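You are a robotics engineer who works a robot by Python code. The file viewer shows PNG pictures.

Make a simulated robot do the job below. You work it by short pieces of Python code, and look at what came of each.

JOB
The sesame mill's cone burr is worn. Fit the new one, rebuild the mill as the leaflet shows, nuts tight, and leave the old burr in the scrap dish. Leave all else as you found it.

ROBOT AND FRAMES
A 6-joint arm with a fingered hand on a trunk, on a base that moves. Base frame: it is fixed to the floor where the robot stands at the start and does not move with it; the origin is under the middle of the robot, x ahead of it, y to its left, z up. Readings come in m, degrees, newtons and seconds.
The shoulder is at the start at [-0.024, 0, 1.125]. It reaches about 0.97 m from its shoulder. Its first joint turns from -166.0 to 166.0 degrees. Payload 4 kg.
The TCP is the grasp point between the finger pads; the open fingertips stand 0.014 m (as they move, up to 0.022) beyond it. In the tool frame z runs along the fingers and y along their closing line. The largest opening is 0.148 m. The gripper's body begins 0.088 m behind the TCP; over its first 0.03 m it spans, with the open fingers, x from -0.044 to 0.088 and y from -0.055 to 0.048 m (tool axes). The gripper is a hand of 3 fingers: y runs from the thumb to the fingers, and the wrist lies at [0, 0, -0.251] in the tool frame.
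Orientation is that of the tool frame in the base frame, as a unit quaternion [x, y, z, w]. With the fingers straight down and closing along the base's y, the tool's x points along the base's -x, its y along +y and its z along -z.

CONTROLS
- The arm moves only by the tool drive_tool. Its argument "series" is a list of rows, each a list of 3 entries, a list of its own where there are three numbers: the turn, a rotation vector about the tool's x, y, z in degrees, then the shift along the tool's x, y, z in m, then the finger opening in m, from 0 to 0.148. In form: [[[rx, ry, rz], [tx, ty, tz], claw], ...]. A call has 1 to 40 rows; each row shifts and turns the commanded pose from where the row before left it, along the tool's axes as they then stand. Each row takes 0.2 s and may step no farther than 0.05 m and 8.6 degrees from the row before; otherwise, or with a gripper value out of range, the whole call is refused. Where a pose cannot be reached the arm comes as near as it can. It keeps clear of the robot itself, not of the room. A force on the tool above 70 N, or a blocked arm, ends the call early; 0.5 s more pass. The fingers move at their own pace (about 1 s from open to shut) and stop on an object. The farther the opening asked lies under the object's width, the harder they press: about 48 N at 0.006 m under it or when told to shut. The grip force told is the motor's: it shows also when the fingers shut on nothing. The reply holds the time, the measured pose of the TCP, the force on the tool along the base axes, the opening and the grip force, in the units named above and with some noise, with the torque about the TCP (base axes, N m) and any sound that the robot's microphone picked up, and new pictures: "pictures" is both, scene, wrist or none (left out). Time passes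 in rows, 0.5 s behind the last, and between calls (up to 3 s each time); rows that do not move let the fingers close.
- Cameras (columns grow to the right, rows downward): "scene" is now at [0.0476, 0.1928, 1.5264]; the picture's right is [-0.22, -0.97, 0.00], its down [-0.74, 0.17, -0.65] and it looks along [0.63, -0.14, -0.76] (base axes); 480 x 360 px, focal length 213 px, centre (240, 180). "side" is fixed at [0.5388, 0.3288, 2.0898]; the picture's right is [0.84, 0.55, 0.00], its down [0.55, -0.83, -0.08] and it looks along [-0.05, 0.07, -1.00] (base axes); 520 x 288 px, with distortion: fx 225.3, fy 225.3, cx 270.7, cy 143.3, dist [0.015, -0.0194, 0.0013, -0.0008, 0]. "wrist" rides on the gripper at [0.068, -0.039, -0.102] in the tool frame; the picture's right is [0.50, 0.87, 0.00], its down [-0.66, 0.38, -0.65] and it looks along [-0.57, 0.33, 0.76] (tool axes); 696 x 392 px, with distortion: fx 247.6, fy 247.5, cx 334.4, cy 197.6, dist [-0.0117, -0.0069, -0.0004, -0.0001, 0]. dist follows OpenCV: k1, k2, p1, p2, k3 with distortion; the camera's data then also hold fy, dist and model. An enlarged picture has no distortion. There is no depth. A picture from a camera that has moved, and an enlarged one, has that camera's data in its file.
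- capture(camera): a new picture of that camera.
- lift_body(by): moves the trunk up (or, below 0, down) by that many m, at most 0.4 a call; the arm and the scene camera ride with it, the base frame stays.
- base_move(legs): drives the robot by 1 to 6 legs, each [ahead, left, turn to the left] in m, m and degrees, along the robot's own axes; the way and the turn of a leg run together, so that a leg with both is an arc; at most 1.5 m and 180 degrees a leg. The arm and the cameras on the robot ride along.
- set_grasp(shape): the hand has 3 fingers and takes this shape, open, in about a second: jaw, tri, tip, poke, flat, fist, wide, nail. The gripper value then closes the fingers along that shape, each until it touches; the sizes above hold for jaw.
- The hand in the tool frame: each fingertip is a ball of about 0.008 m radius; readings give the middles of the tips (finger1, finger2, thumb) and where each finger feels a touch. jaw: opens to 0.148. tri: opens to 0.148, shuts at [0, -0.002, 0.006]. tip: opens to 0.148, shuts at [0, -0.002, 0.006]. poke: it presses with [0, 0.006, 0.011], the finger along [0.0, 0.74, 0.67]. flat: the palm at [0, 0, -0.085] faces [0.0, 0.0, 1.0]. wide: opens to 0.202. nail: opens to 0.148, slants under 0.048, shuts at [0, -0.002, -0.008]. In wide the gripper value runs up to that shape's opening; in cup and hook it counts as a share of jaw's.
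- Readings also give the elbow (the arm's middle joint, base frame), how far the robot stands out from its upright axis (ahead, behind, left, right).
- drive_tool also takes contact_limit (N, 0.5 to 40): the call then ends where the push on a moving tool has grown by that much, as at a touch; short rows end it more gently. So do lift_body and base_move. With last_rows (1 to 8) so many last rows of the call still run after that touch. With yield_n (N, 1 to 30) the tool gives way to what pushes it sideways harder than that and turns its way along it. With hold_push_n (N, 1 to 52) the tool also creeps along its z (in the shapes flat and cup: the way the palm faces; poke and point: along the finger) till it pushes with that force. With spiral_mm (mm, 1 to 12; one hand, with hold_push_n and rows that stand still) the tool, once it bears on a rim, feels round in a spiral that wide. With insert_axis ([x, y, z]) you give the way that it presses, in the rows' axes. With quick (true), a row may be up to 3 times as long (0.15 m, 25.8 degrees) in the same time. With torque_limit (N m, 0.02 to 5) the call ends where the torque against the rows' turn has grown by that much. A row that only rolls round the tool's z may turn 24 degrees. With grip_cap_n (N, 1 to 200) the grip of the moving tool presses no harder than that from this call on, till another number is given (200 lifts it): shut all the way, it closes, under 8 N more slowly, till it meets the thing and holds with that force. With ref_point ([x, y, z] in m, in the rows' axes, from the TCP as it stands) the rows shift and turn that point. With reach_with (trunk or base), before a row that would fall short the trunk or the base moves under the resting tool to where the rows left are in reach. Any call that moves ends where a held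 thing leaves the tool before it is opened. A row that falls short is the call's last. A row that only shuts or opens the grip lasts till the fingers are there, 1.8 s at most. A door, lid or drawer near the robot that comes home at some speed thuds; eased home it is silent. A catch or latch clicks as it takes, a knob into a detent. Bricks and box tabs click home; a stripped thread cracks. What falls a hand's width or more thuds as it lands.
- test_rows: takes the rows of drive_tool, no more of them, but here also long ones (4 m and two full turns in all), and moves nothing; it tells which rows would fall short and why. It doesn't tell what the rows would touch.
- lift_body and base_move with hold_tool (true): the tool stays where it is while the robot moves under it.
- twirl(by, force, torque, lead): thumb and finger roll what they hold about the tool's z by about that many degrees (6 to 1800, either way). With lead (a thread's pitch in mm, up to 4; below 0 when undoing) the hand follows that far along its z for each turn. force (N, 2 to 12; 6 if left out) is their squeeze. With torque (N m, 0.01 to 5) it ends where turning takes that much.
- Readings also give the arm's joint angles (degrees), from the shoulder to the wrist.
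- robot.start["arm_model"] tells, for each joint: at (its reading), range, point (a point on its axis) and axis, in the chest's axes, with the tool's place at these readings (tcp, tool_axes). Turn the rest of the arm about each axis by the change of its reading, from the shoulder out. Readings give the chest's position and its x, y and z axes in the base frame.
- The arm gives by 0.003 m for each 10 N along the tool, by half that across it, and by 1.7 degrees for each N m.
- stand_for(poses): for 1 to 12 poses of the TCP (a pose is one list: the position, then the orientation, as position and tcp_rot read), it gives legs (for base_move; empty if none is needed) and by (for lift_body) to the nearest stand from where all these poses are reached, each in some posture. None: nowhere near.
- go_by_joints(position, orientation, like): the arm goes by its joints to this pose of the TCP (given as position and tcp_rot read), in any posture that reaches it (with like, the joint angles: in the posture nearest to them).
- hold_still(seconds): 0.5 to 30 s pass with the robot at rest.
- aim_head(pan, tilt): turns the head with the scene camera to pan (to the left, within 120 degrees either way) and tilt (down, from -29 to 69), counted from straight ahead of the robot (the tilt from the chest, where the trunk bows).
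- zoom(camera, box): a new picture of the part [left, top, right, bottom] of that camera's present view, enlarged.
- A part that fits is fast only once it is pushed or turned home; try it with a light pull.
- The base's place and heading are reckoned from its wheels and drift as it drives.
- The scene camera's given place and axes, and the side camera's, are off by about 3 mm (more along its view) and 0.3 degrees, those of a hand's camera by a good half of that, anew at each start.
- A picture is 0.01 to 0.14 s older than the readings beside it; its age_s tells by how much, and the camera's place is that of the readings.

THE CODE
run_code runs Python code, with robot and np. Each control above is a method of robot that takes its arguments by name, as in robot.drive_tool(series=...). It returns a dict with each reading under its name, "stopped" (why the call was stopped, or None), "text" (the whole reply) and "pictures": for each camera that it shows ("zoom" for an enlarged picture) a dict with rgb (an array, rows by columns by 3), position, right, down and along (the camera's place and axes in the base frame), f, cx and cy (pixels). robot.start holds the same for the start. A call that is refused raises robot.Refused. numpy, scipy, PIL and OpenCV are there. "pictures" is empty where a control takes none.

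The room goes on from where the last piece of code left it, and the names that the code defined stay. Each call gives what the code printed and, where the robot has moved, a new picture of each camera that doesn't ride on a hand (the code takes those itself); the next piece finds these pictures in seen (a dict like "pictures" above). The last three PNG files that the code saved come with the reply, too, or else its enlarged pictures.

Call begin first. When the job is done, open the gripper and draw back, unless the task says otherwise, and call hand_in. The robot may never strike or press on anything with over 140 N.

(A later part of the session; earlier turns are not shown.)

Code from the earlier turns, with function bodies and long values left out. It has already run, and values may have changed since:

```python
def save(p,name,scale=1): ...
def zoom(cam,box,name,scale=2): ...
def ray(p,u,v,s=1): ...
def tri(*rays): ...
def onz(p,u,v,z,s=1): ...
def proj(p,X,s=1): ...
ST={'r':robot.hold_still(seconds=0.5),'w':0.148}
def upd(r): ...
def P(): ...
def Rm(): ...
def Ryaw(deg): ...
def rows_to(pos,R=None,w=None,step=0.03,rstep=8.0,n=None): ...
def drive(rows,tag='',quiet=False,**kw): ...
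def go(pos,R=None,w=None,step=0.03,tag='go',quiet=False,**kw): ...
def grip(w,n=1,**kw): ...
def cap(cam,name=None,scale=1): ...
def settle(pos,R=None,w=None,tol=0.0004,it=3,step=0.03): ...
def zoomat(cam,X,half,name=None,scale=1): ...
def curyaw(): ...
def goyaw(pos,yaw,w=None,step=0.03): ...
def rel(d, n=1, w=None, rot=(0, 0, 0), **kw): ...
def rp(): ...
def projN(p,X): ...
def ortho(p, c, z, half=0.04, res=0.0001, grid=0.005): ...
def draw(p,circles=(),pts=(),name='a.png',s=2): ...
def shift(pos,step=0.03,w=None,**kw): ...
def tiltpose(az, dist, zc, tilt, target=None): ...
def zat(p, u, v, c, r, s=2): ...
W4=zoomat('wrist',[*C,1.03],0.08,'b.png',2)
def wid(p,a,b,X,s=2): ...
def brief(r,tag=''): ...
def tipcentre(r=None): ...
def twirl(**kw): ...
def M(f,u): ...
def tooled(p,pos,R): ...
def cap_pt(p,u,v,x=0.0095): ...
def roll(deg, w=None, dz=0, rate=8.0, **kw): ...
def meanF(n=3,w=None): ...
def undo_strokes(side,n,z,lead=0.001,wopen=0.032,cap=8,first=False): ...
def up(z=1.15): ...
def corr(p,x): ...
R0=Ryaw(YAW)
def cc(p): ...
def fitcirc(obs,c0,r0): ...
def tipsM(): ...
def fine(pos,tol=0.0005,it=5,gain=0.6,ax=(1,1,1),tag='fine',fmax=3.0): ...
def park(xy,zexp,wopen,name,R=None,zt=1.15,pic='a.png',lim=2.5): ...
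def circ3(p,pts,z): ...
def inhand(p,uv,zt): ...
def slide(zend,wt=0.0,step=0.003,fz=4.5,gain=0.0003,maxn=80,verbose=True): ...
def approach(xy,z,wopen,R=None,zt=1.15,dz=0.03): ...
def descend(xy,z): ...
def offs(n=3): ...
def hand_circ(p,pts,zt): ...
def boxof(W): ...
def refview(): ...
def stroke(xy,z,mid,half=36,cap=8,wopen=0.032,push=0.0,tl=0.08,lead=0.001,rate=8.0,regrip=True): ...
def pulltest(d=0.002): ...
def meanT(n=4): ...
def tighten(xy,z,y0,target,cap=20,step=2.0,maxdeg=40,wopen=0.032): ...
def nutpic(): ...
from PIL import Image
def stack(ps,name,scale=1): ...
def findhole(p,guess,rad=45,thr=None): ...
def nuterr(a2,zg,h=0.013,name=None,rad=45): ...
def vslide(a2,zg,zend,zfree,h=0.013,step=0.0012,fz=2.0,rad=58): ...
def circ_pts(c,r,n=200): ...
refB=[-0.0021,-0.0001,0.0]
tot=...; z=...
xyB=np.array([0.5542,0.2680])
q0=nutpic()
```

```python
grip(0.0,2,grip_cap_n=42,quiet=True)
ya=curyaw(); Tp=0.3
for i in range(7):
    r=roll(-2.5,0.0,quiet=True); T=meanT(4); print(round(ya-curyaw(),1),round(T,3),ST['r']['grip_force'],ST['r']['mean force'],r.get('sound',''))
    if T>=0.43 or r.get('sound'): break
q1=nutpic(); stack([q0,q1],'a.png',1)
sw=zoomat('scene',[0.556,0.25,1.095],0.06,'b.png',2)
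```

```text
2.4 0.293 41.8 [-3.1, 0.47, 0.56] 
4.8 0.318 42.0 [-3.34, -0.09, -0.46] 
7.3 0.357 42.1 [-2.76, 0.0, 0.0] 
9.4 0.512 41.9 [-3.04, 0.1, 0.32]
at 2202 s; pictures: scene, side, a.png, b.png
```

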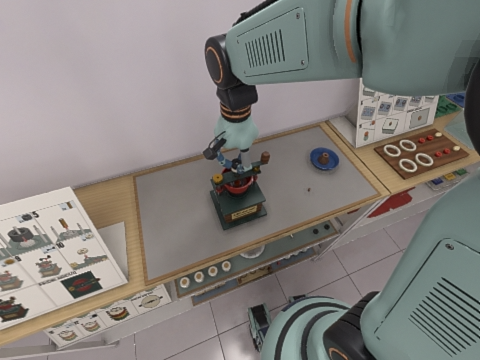

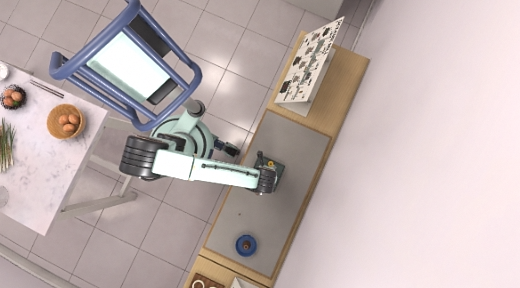

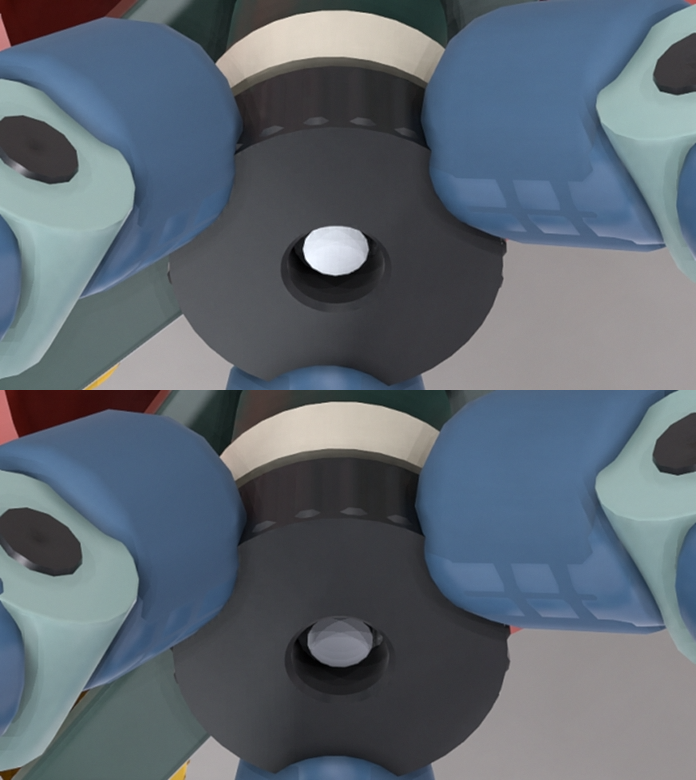

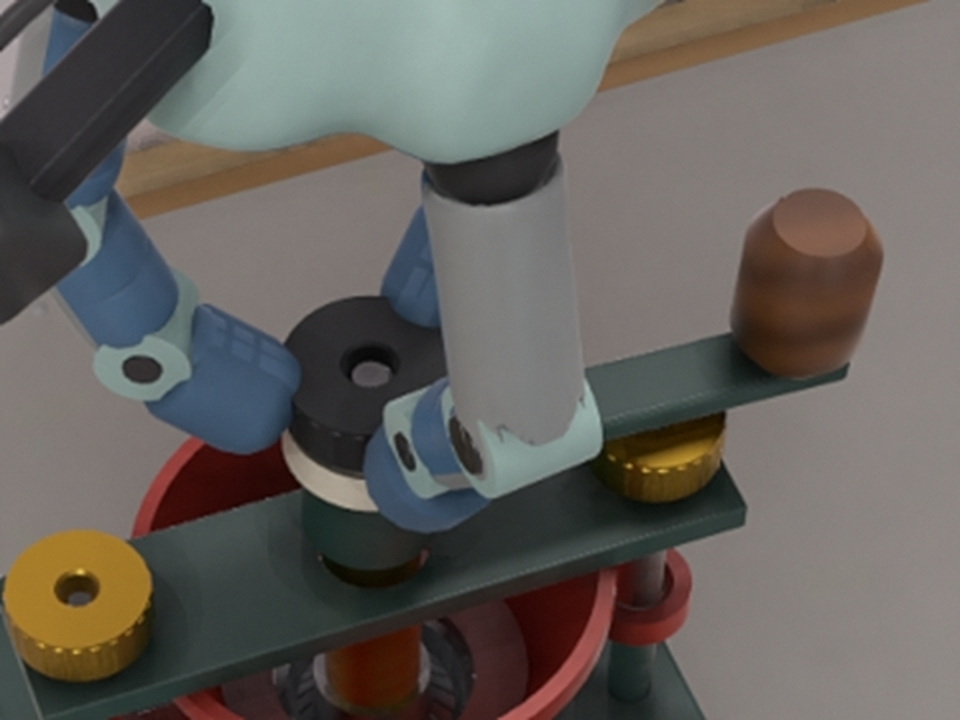

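```python
print(meanT(3)); print(ST['r']['text'][:400])
grip(0.044,2)
rel([0,0,0.03],5,contact_limit=3)
shift([*P()[:2],1.17],quiet=True)
go([0.48,0.40,1.16],R0,0.056,quiet=True)
V3,V4=refview()
def side(a,b,name): 
    h=min(a['rgb'].shape[0],b['rgb'].shape[0]); 
    im=np.vstack([a['rgb'][::-1,::-1],b['rgb'][::-1,::-1]]); Image.fromarray(im.astype(np.uint8)).resize((int(im.shape[1]*1.6),int(im.shape[0]*1.6)),Image.LANCZOS).save(name)
side(W4,V4,'c.png')
```

```text
0.5366666666666666
clock: 2203.6
position: [0.5526, 0.2678, 1.1034]
tcp_rot: [0.606, 0.796, -0.003, -0.004]
contact_force: [-2.7, -1.0, 0.2]
mean force: [-2.7, -0.01, -0.11]
ft_torque: [0.0, 0.01, 0.54]
gripper_width: 0.025
grip_force: 41.4
shape: tip
fingertips: [[0.0172, 0.0082, 0.0053], [-0.0169, 0.011, 0.004], [0.0001, -0.0176, 0.0055]]
touch: [[0.0141, 0.0077, 0.0054], [-0.0128, 0.0091, 0.0038], [0.0004, -0.013
grip t 2204.7 [0.5535, 0.2687, 1.1035] F [-0.1, 0.0, -0.3] T [-0.01, 0.05, 0.01] w 0.0458 g 0.1 rpy [ -0.39   0.13 -75.78]  {'mean force': [-1.04, -0.3, -0.73]}
 t 2206.4 [0.5526, 0.2686, 1.1347] F [-0.5, 0.8, -0.4] T [0.02, 0.01, -0.02] w 0.0452 g 0.0 rpy [ -0.55   0.15 -75.78]  
fine t 2212.2 [0.4407, 0.3276, 1.0923] F [-0.2, -0.8, -0.7] T [-0.02, -0.02, 0.0] w 0.1468 g 0.1 rpy [ 13.03 -21.16 -77.38]
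at 2212 s; pictures: scene, side, a.png, b.png, c.png
```

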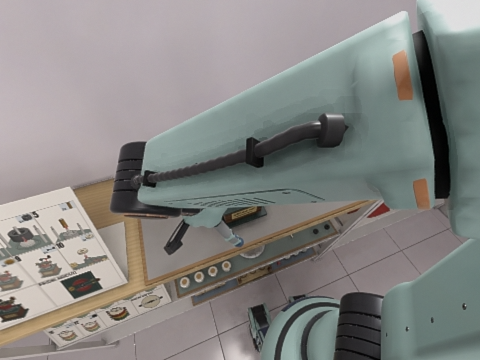

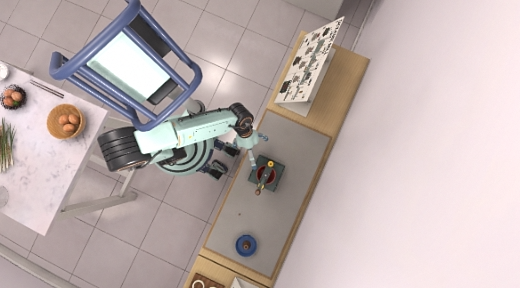

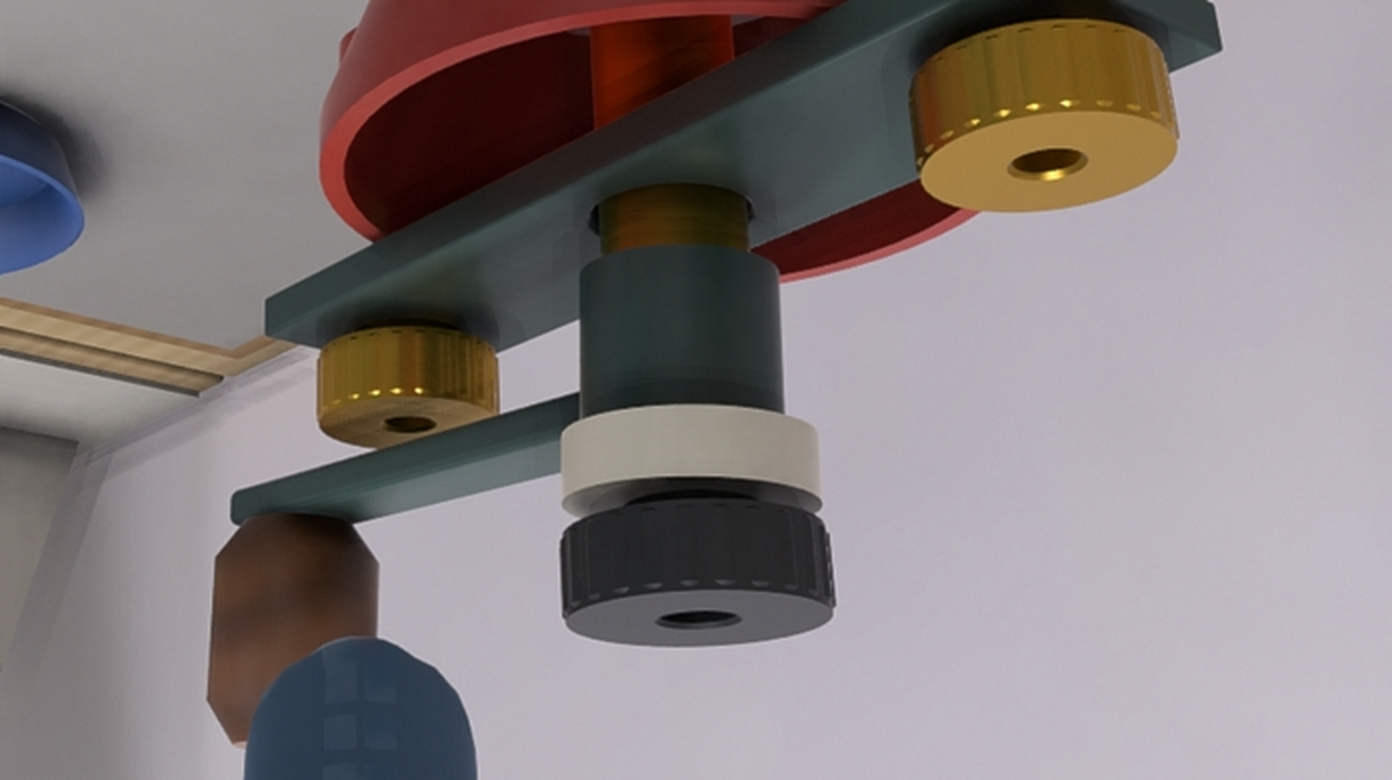

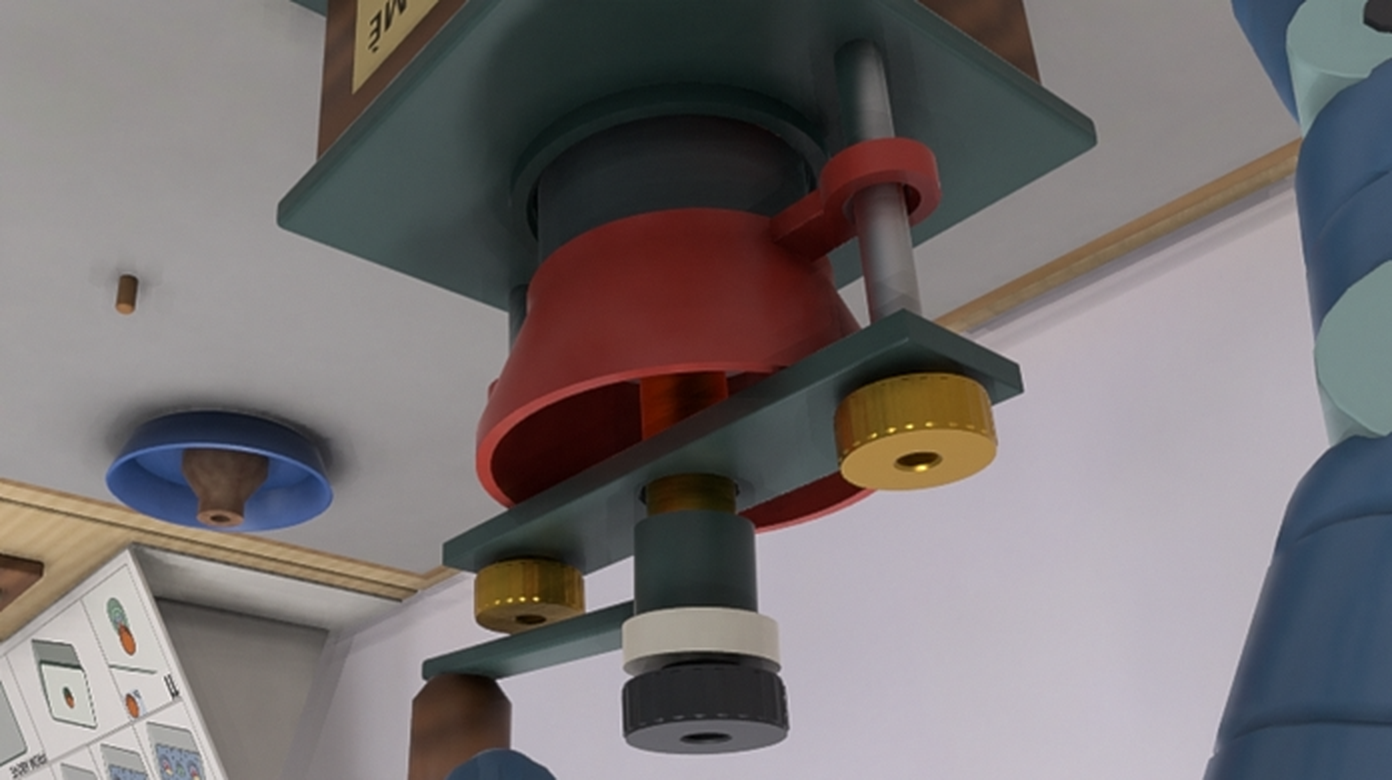

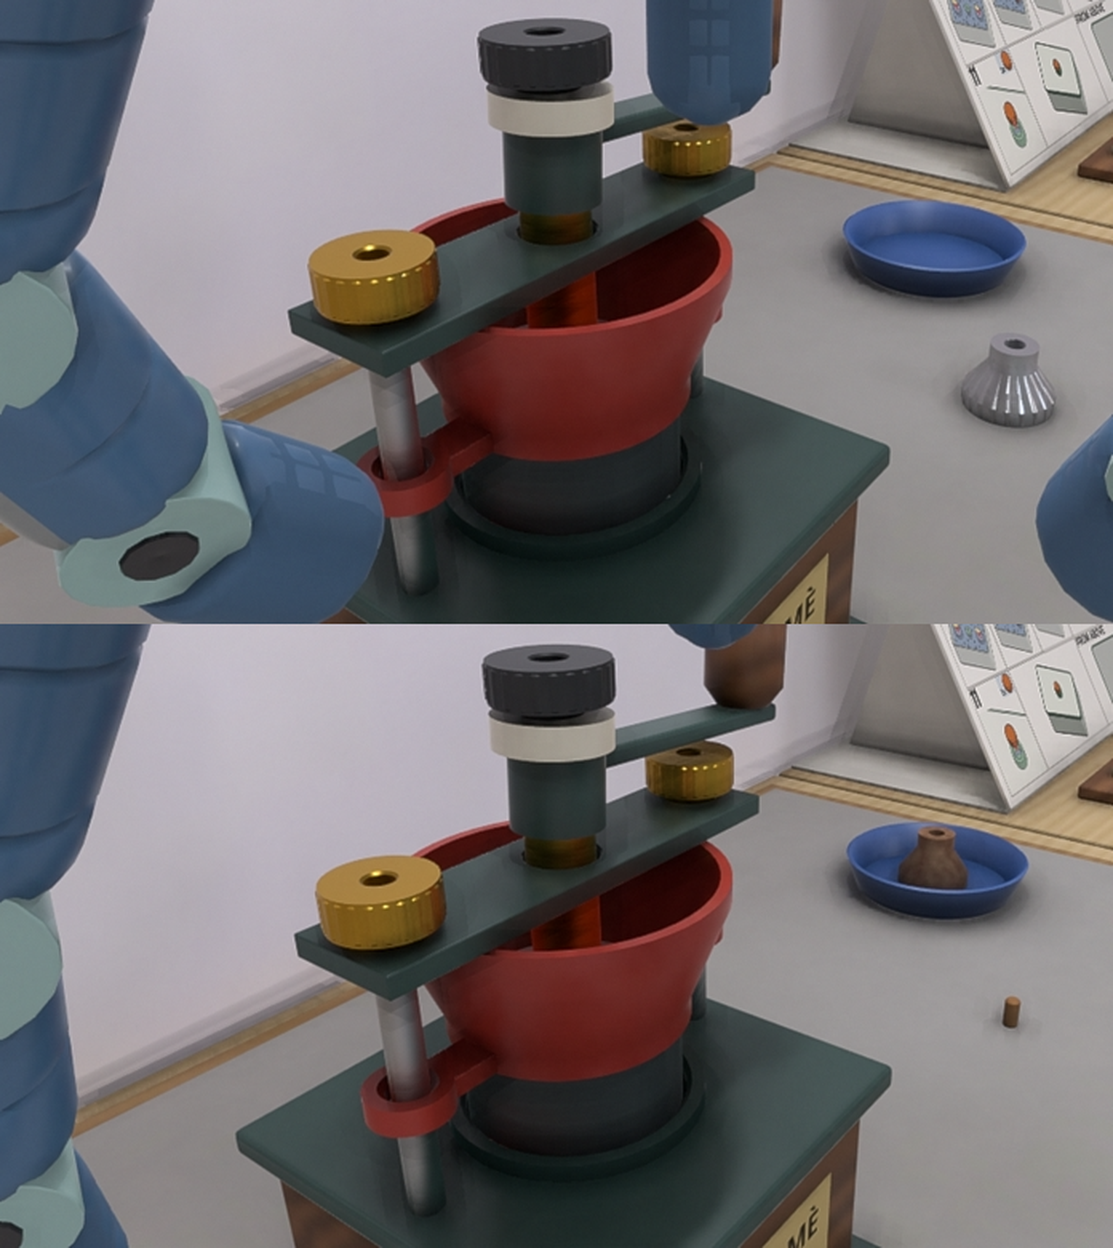

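```python
go([0.46,0.36,1.17],R0,0.148,quiet=True)
go([0.45,0.33,1.27],R0,0.148)
brief(upd(robot.hold_still(seconds=2)))
s0=robot.start['pictures']['side']['rgb']; s1=cap('side')['rgb']
im=np.vstack([s0,s1]); Image.fromarray(im.astype(np.uint8)).resize((im.shape[1]*2,im.shape[0]*2),Image.LANCZOS).save('a.png')
zoomat('side',[0.555,0.268,1.05],0.1,'b.png',2)
zoomat('wrist',[0.58,0.15,0.95],0.2,'c.png',2)
```

```text
go t 2214.6 [0.4473, 0.3301, 1.2695] F [0.2, -0.5, 0.4] T [0.04, 0.01, 0.0] w 0.1468 g 0.0 rpy [  0.4   -0.11 -81.08]  
 t 2216.6 [0.4472, 0.33, 1.2692] F [-0.3, -0.1, 0.7] T [-0.02, 0.02, -0.01] w 0.1468 g 0.1 rpy [  0.38  -0.27 -81.08]  {'mean force': [-0.27, -0.04, -0.06]}
at 2217 s; pictures: scene, side, a.png, b.png, c.png
```

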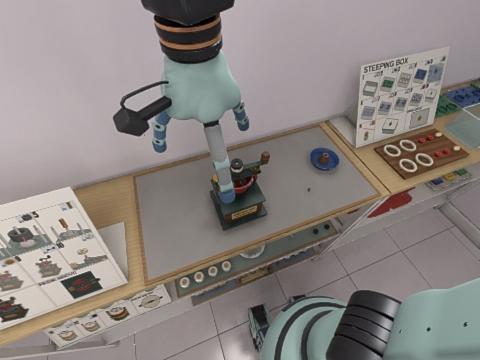

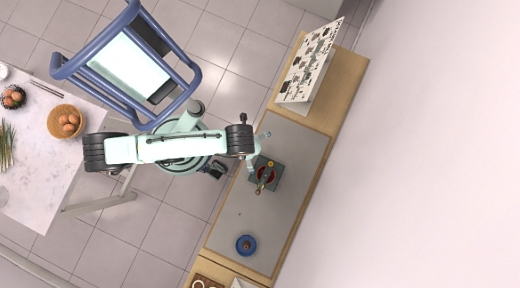

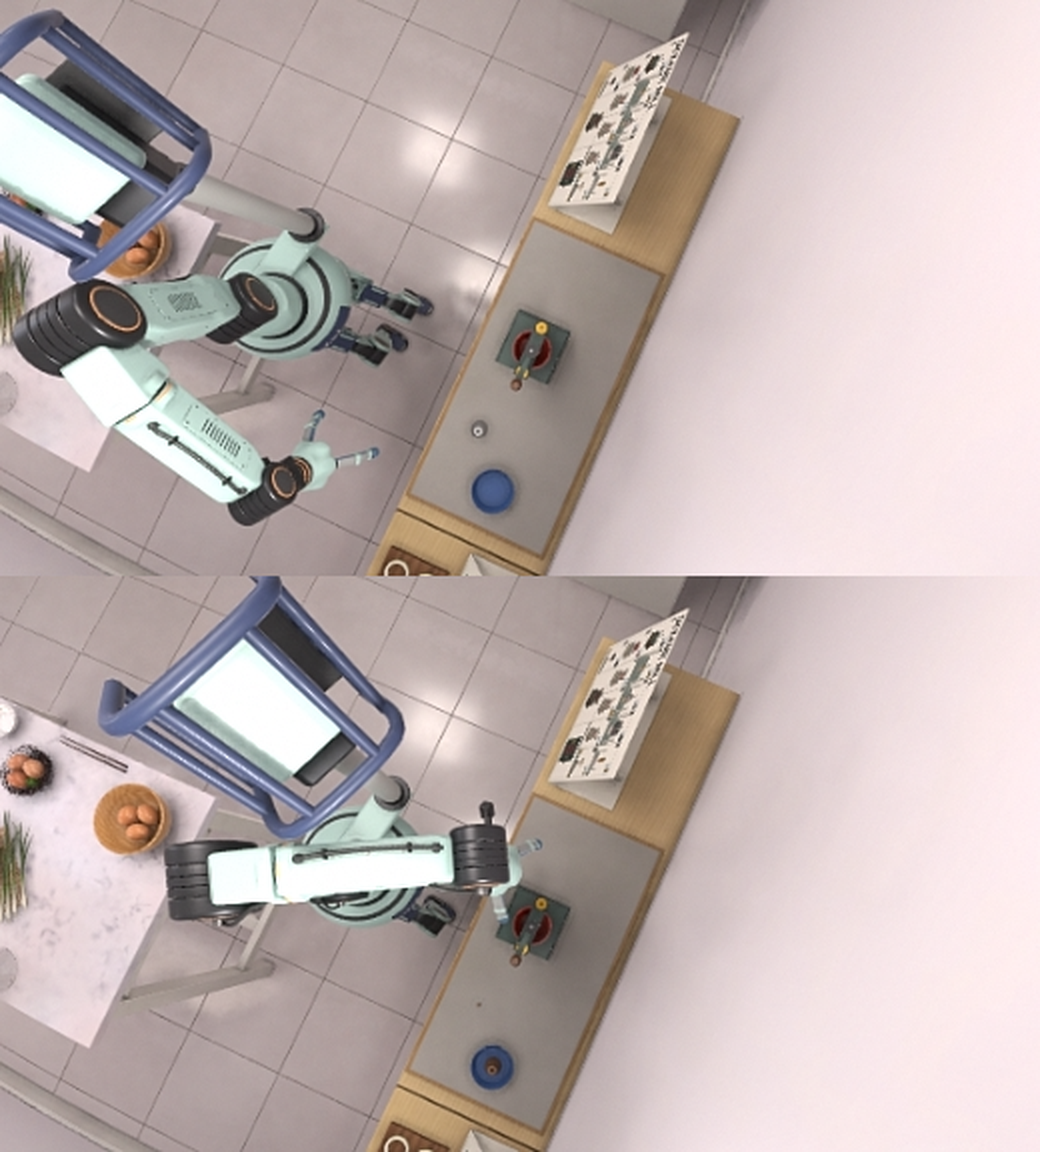

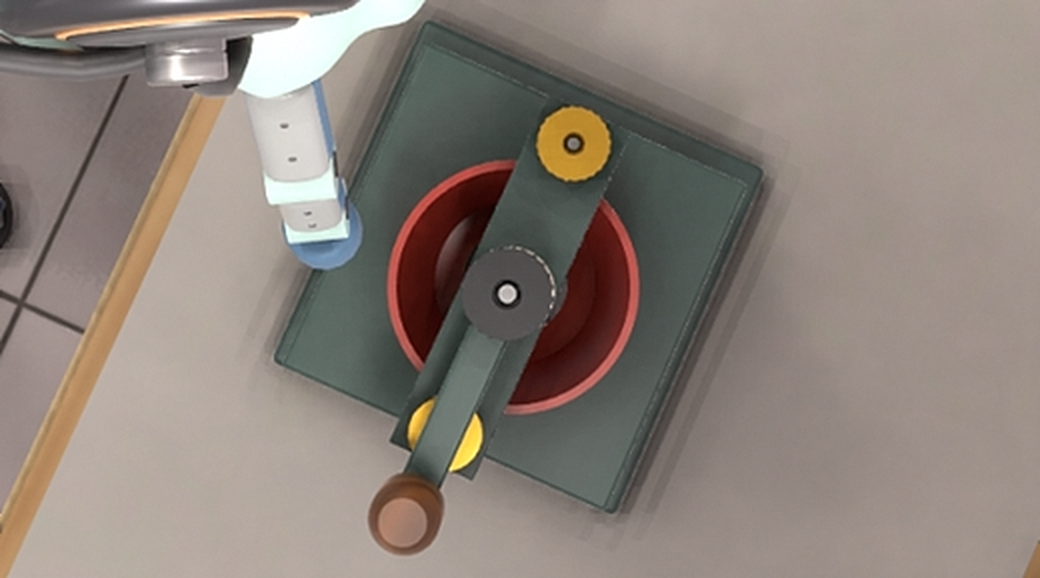

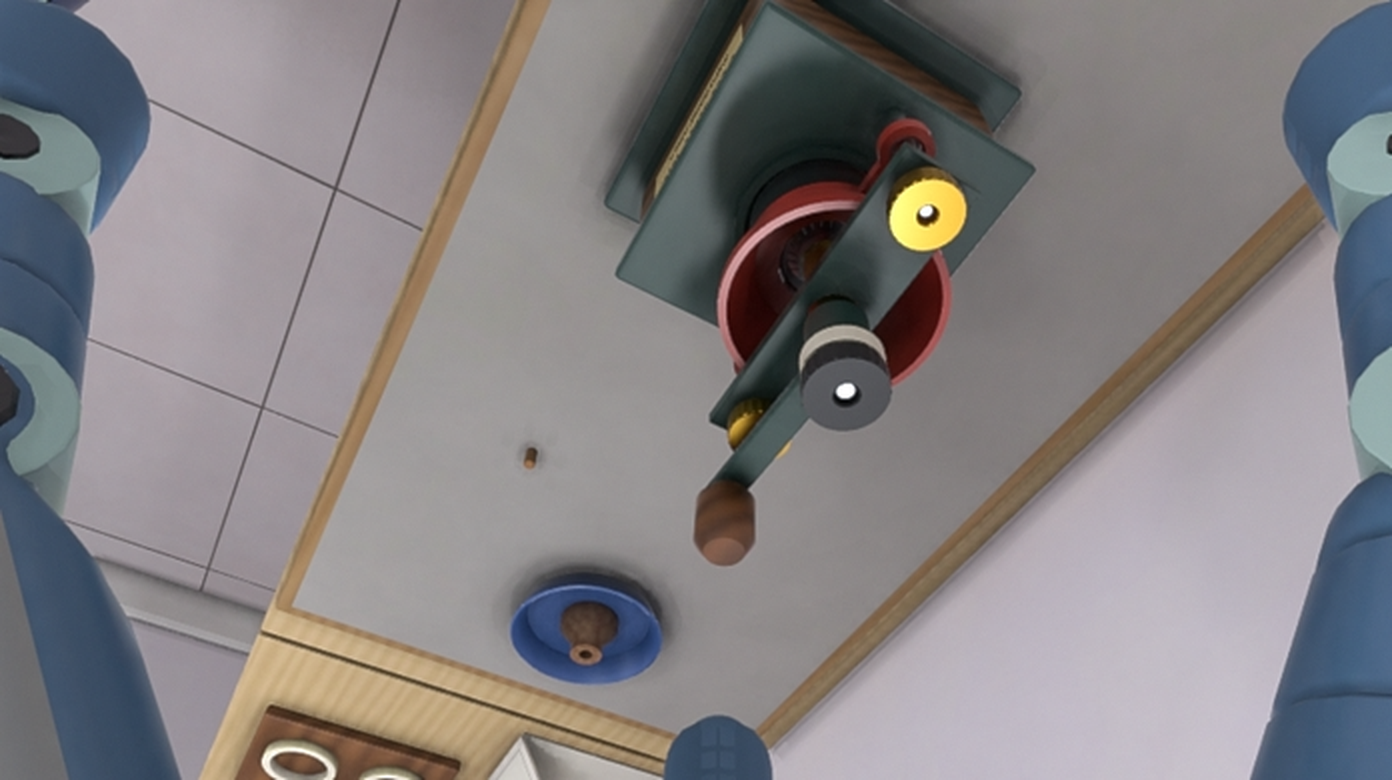

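```python
r=robot.aim_head(pan=32,tilt=45); upd(r)
p=r['pictures']['scene']; save(p,'a.png',2)
X=onz(cap('side'),310,62,1.02,1); u,v=proj(p,X); print(u,v)
l=float(np.clip(u-100,0,280)); t=float(np.clip(v-75,0,210))
q=robot.zoom(camera='scene',box=[l,t,l+200,t+150])['pictures']['zoom']; save(q,'b.png',3)
```

```text
154.091317354005 200.03670055552814
at 2218 s; pictures: scene, side, a.png, b.png
```

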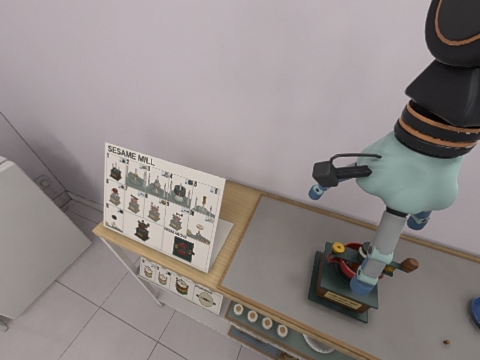

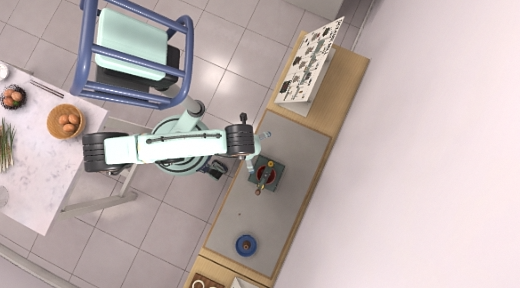

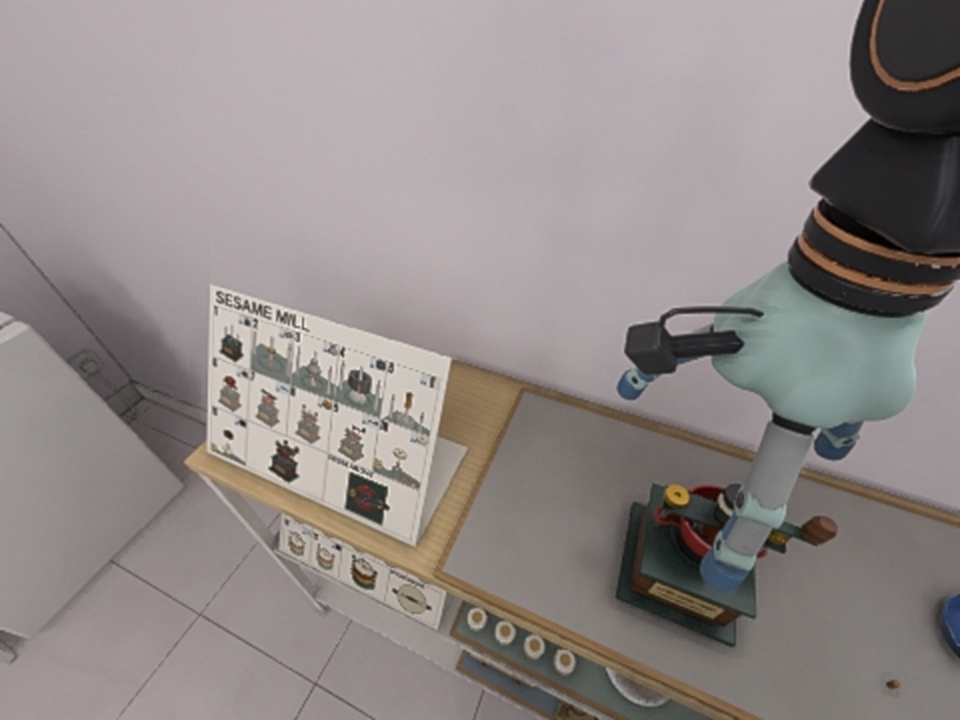

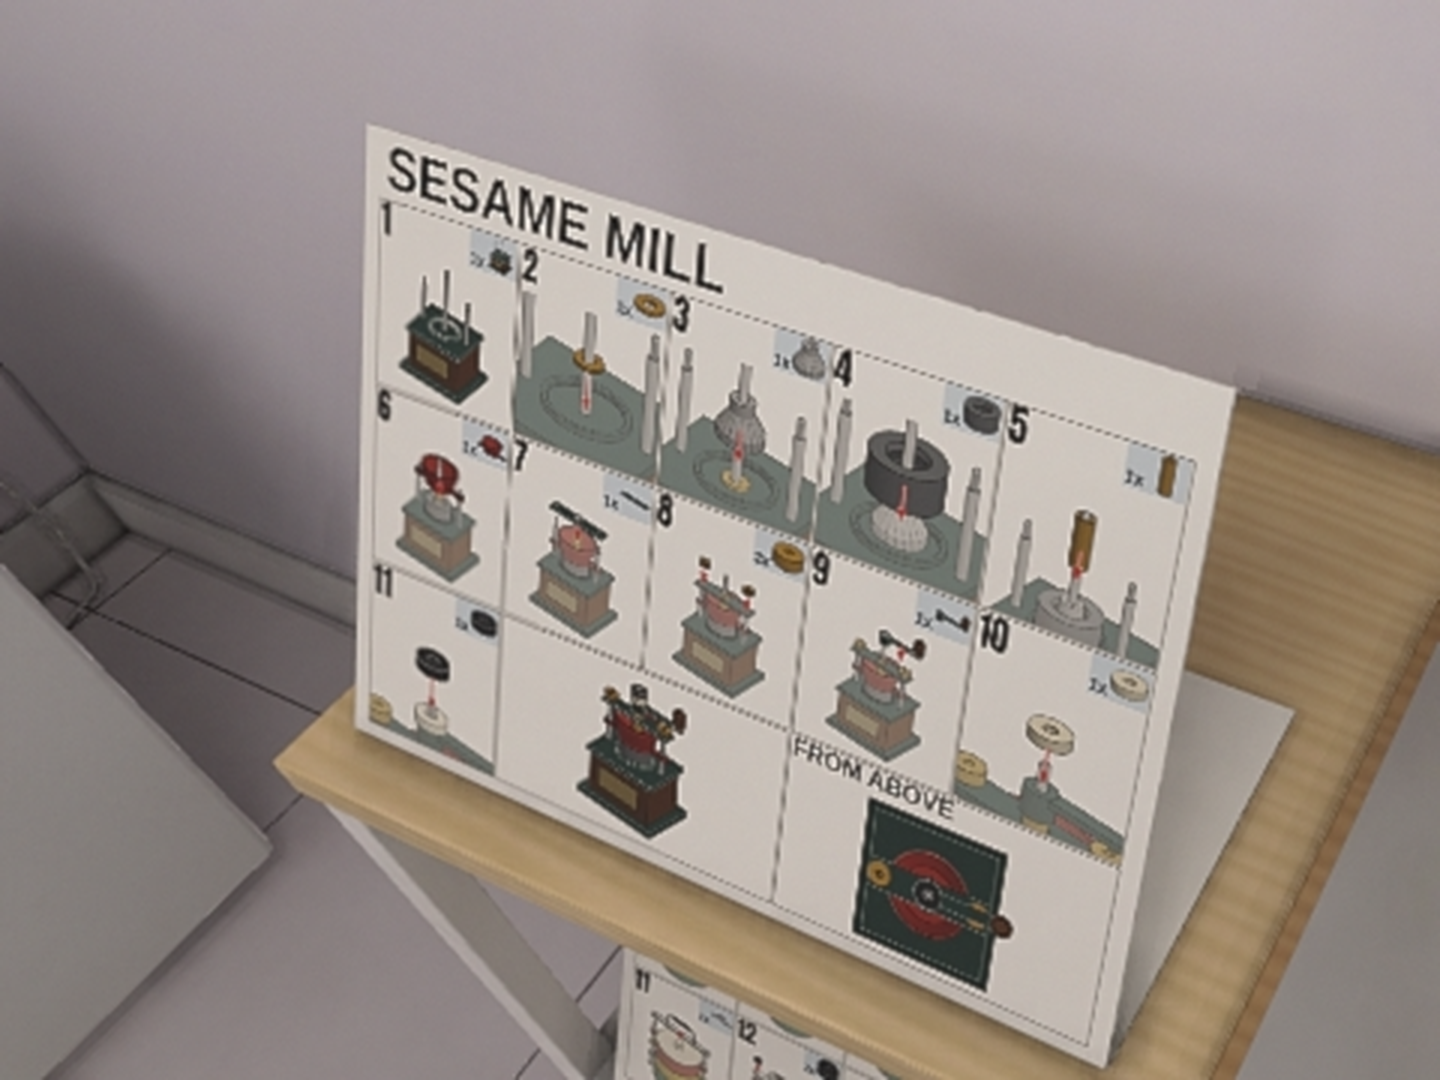

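Request:
hand_in()

```text
Handed in.
```

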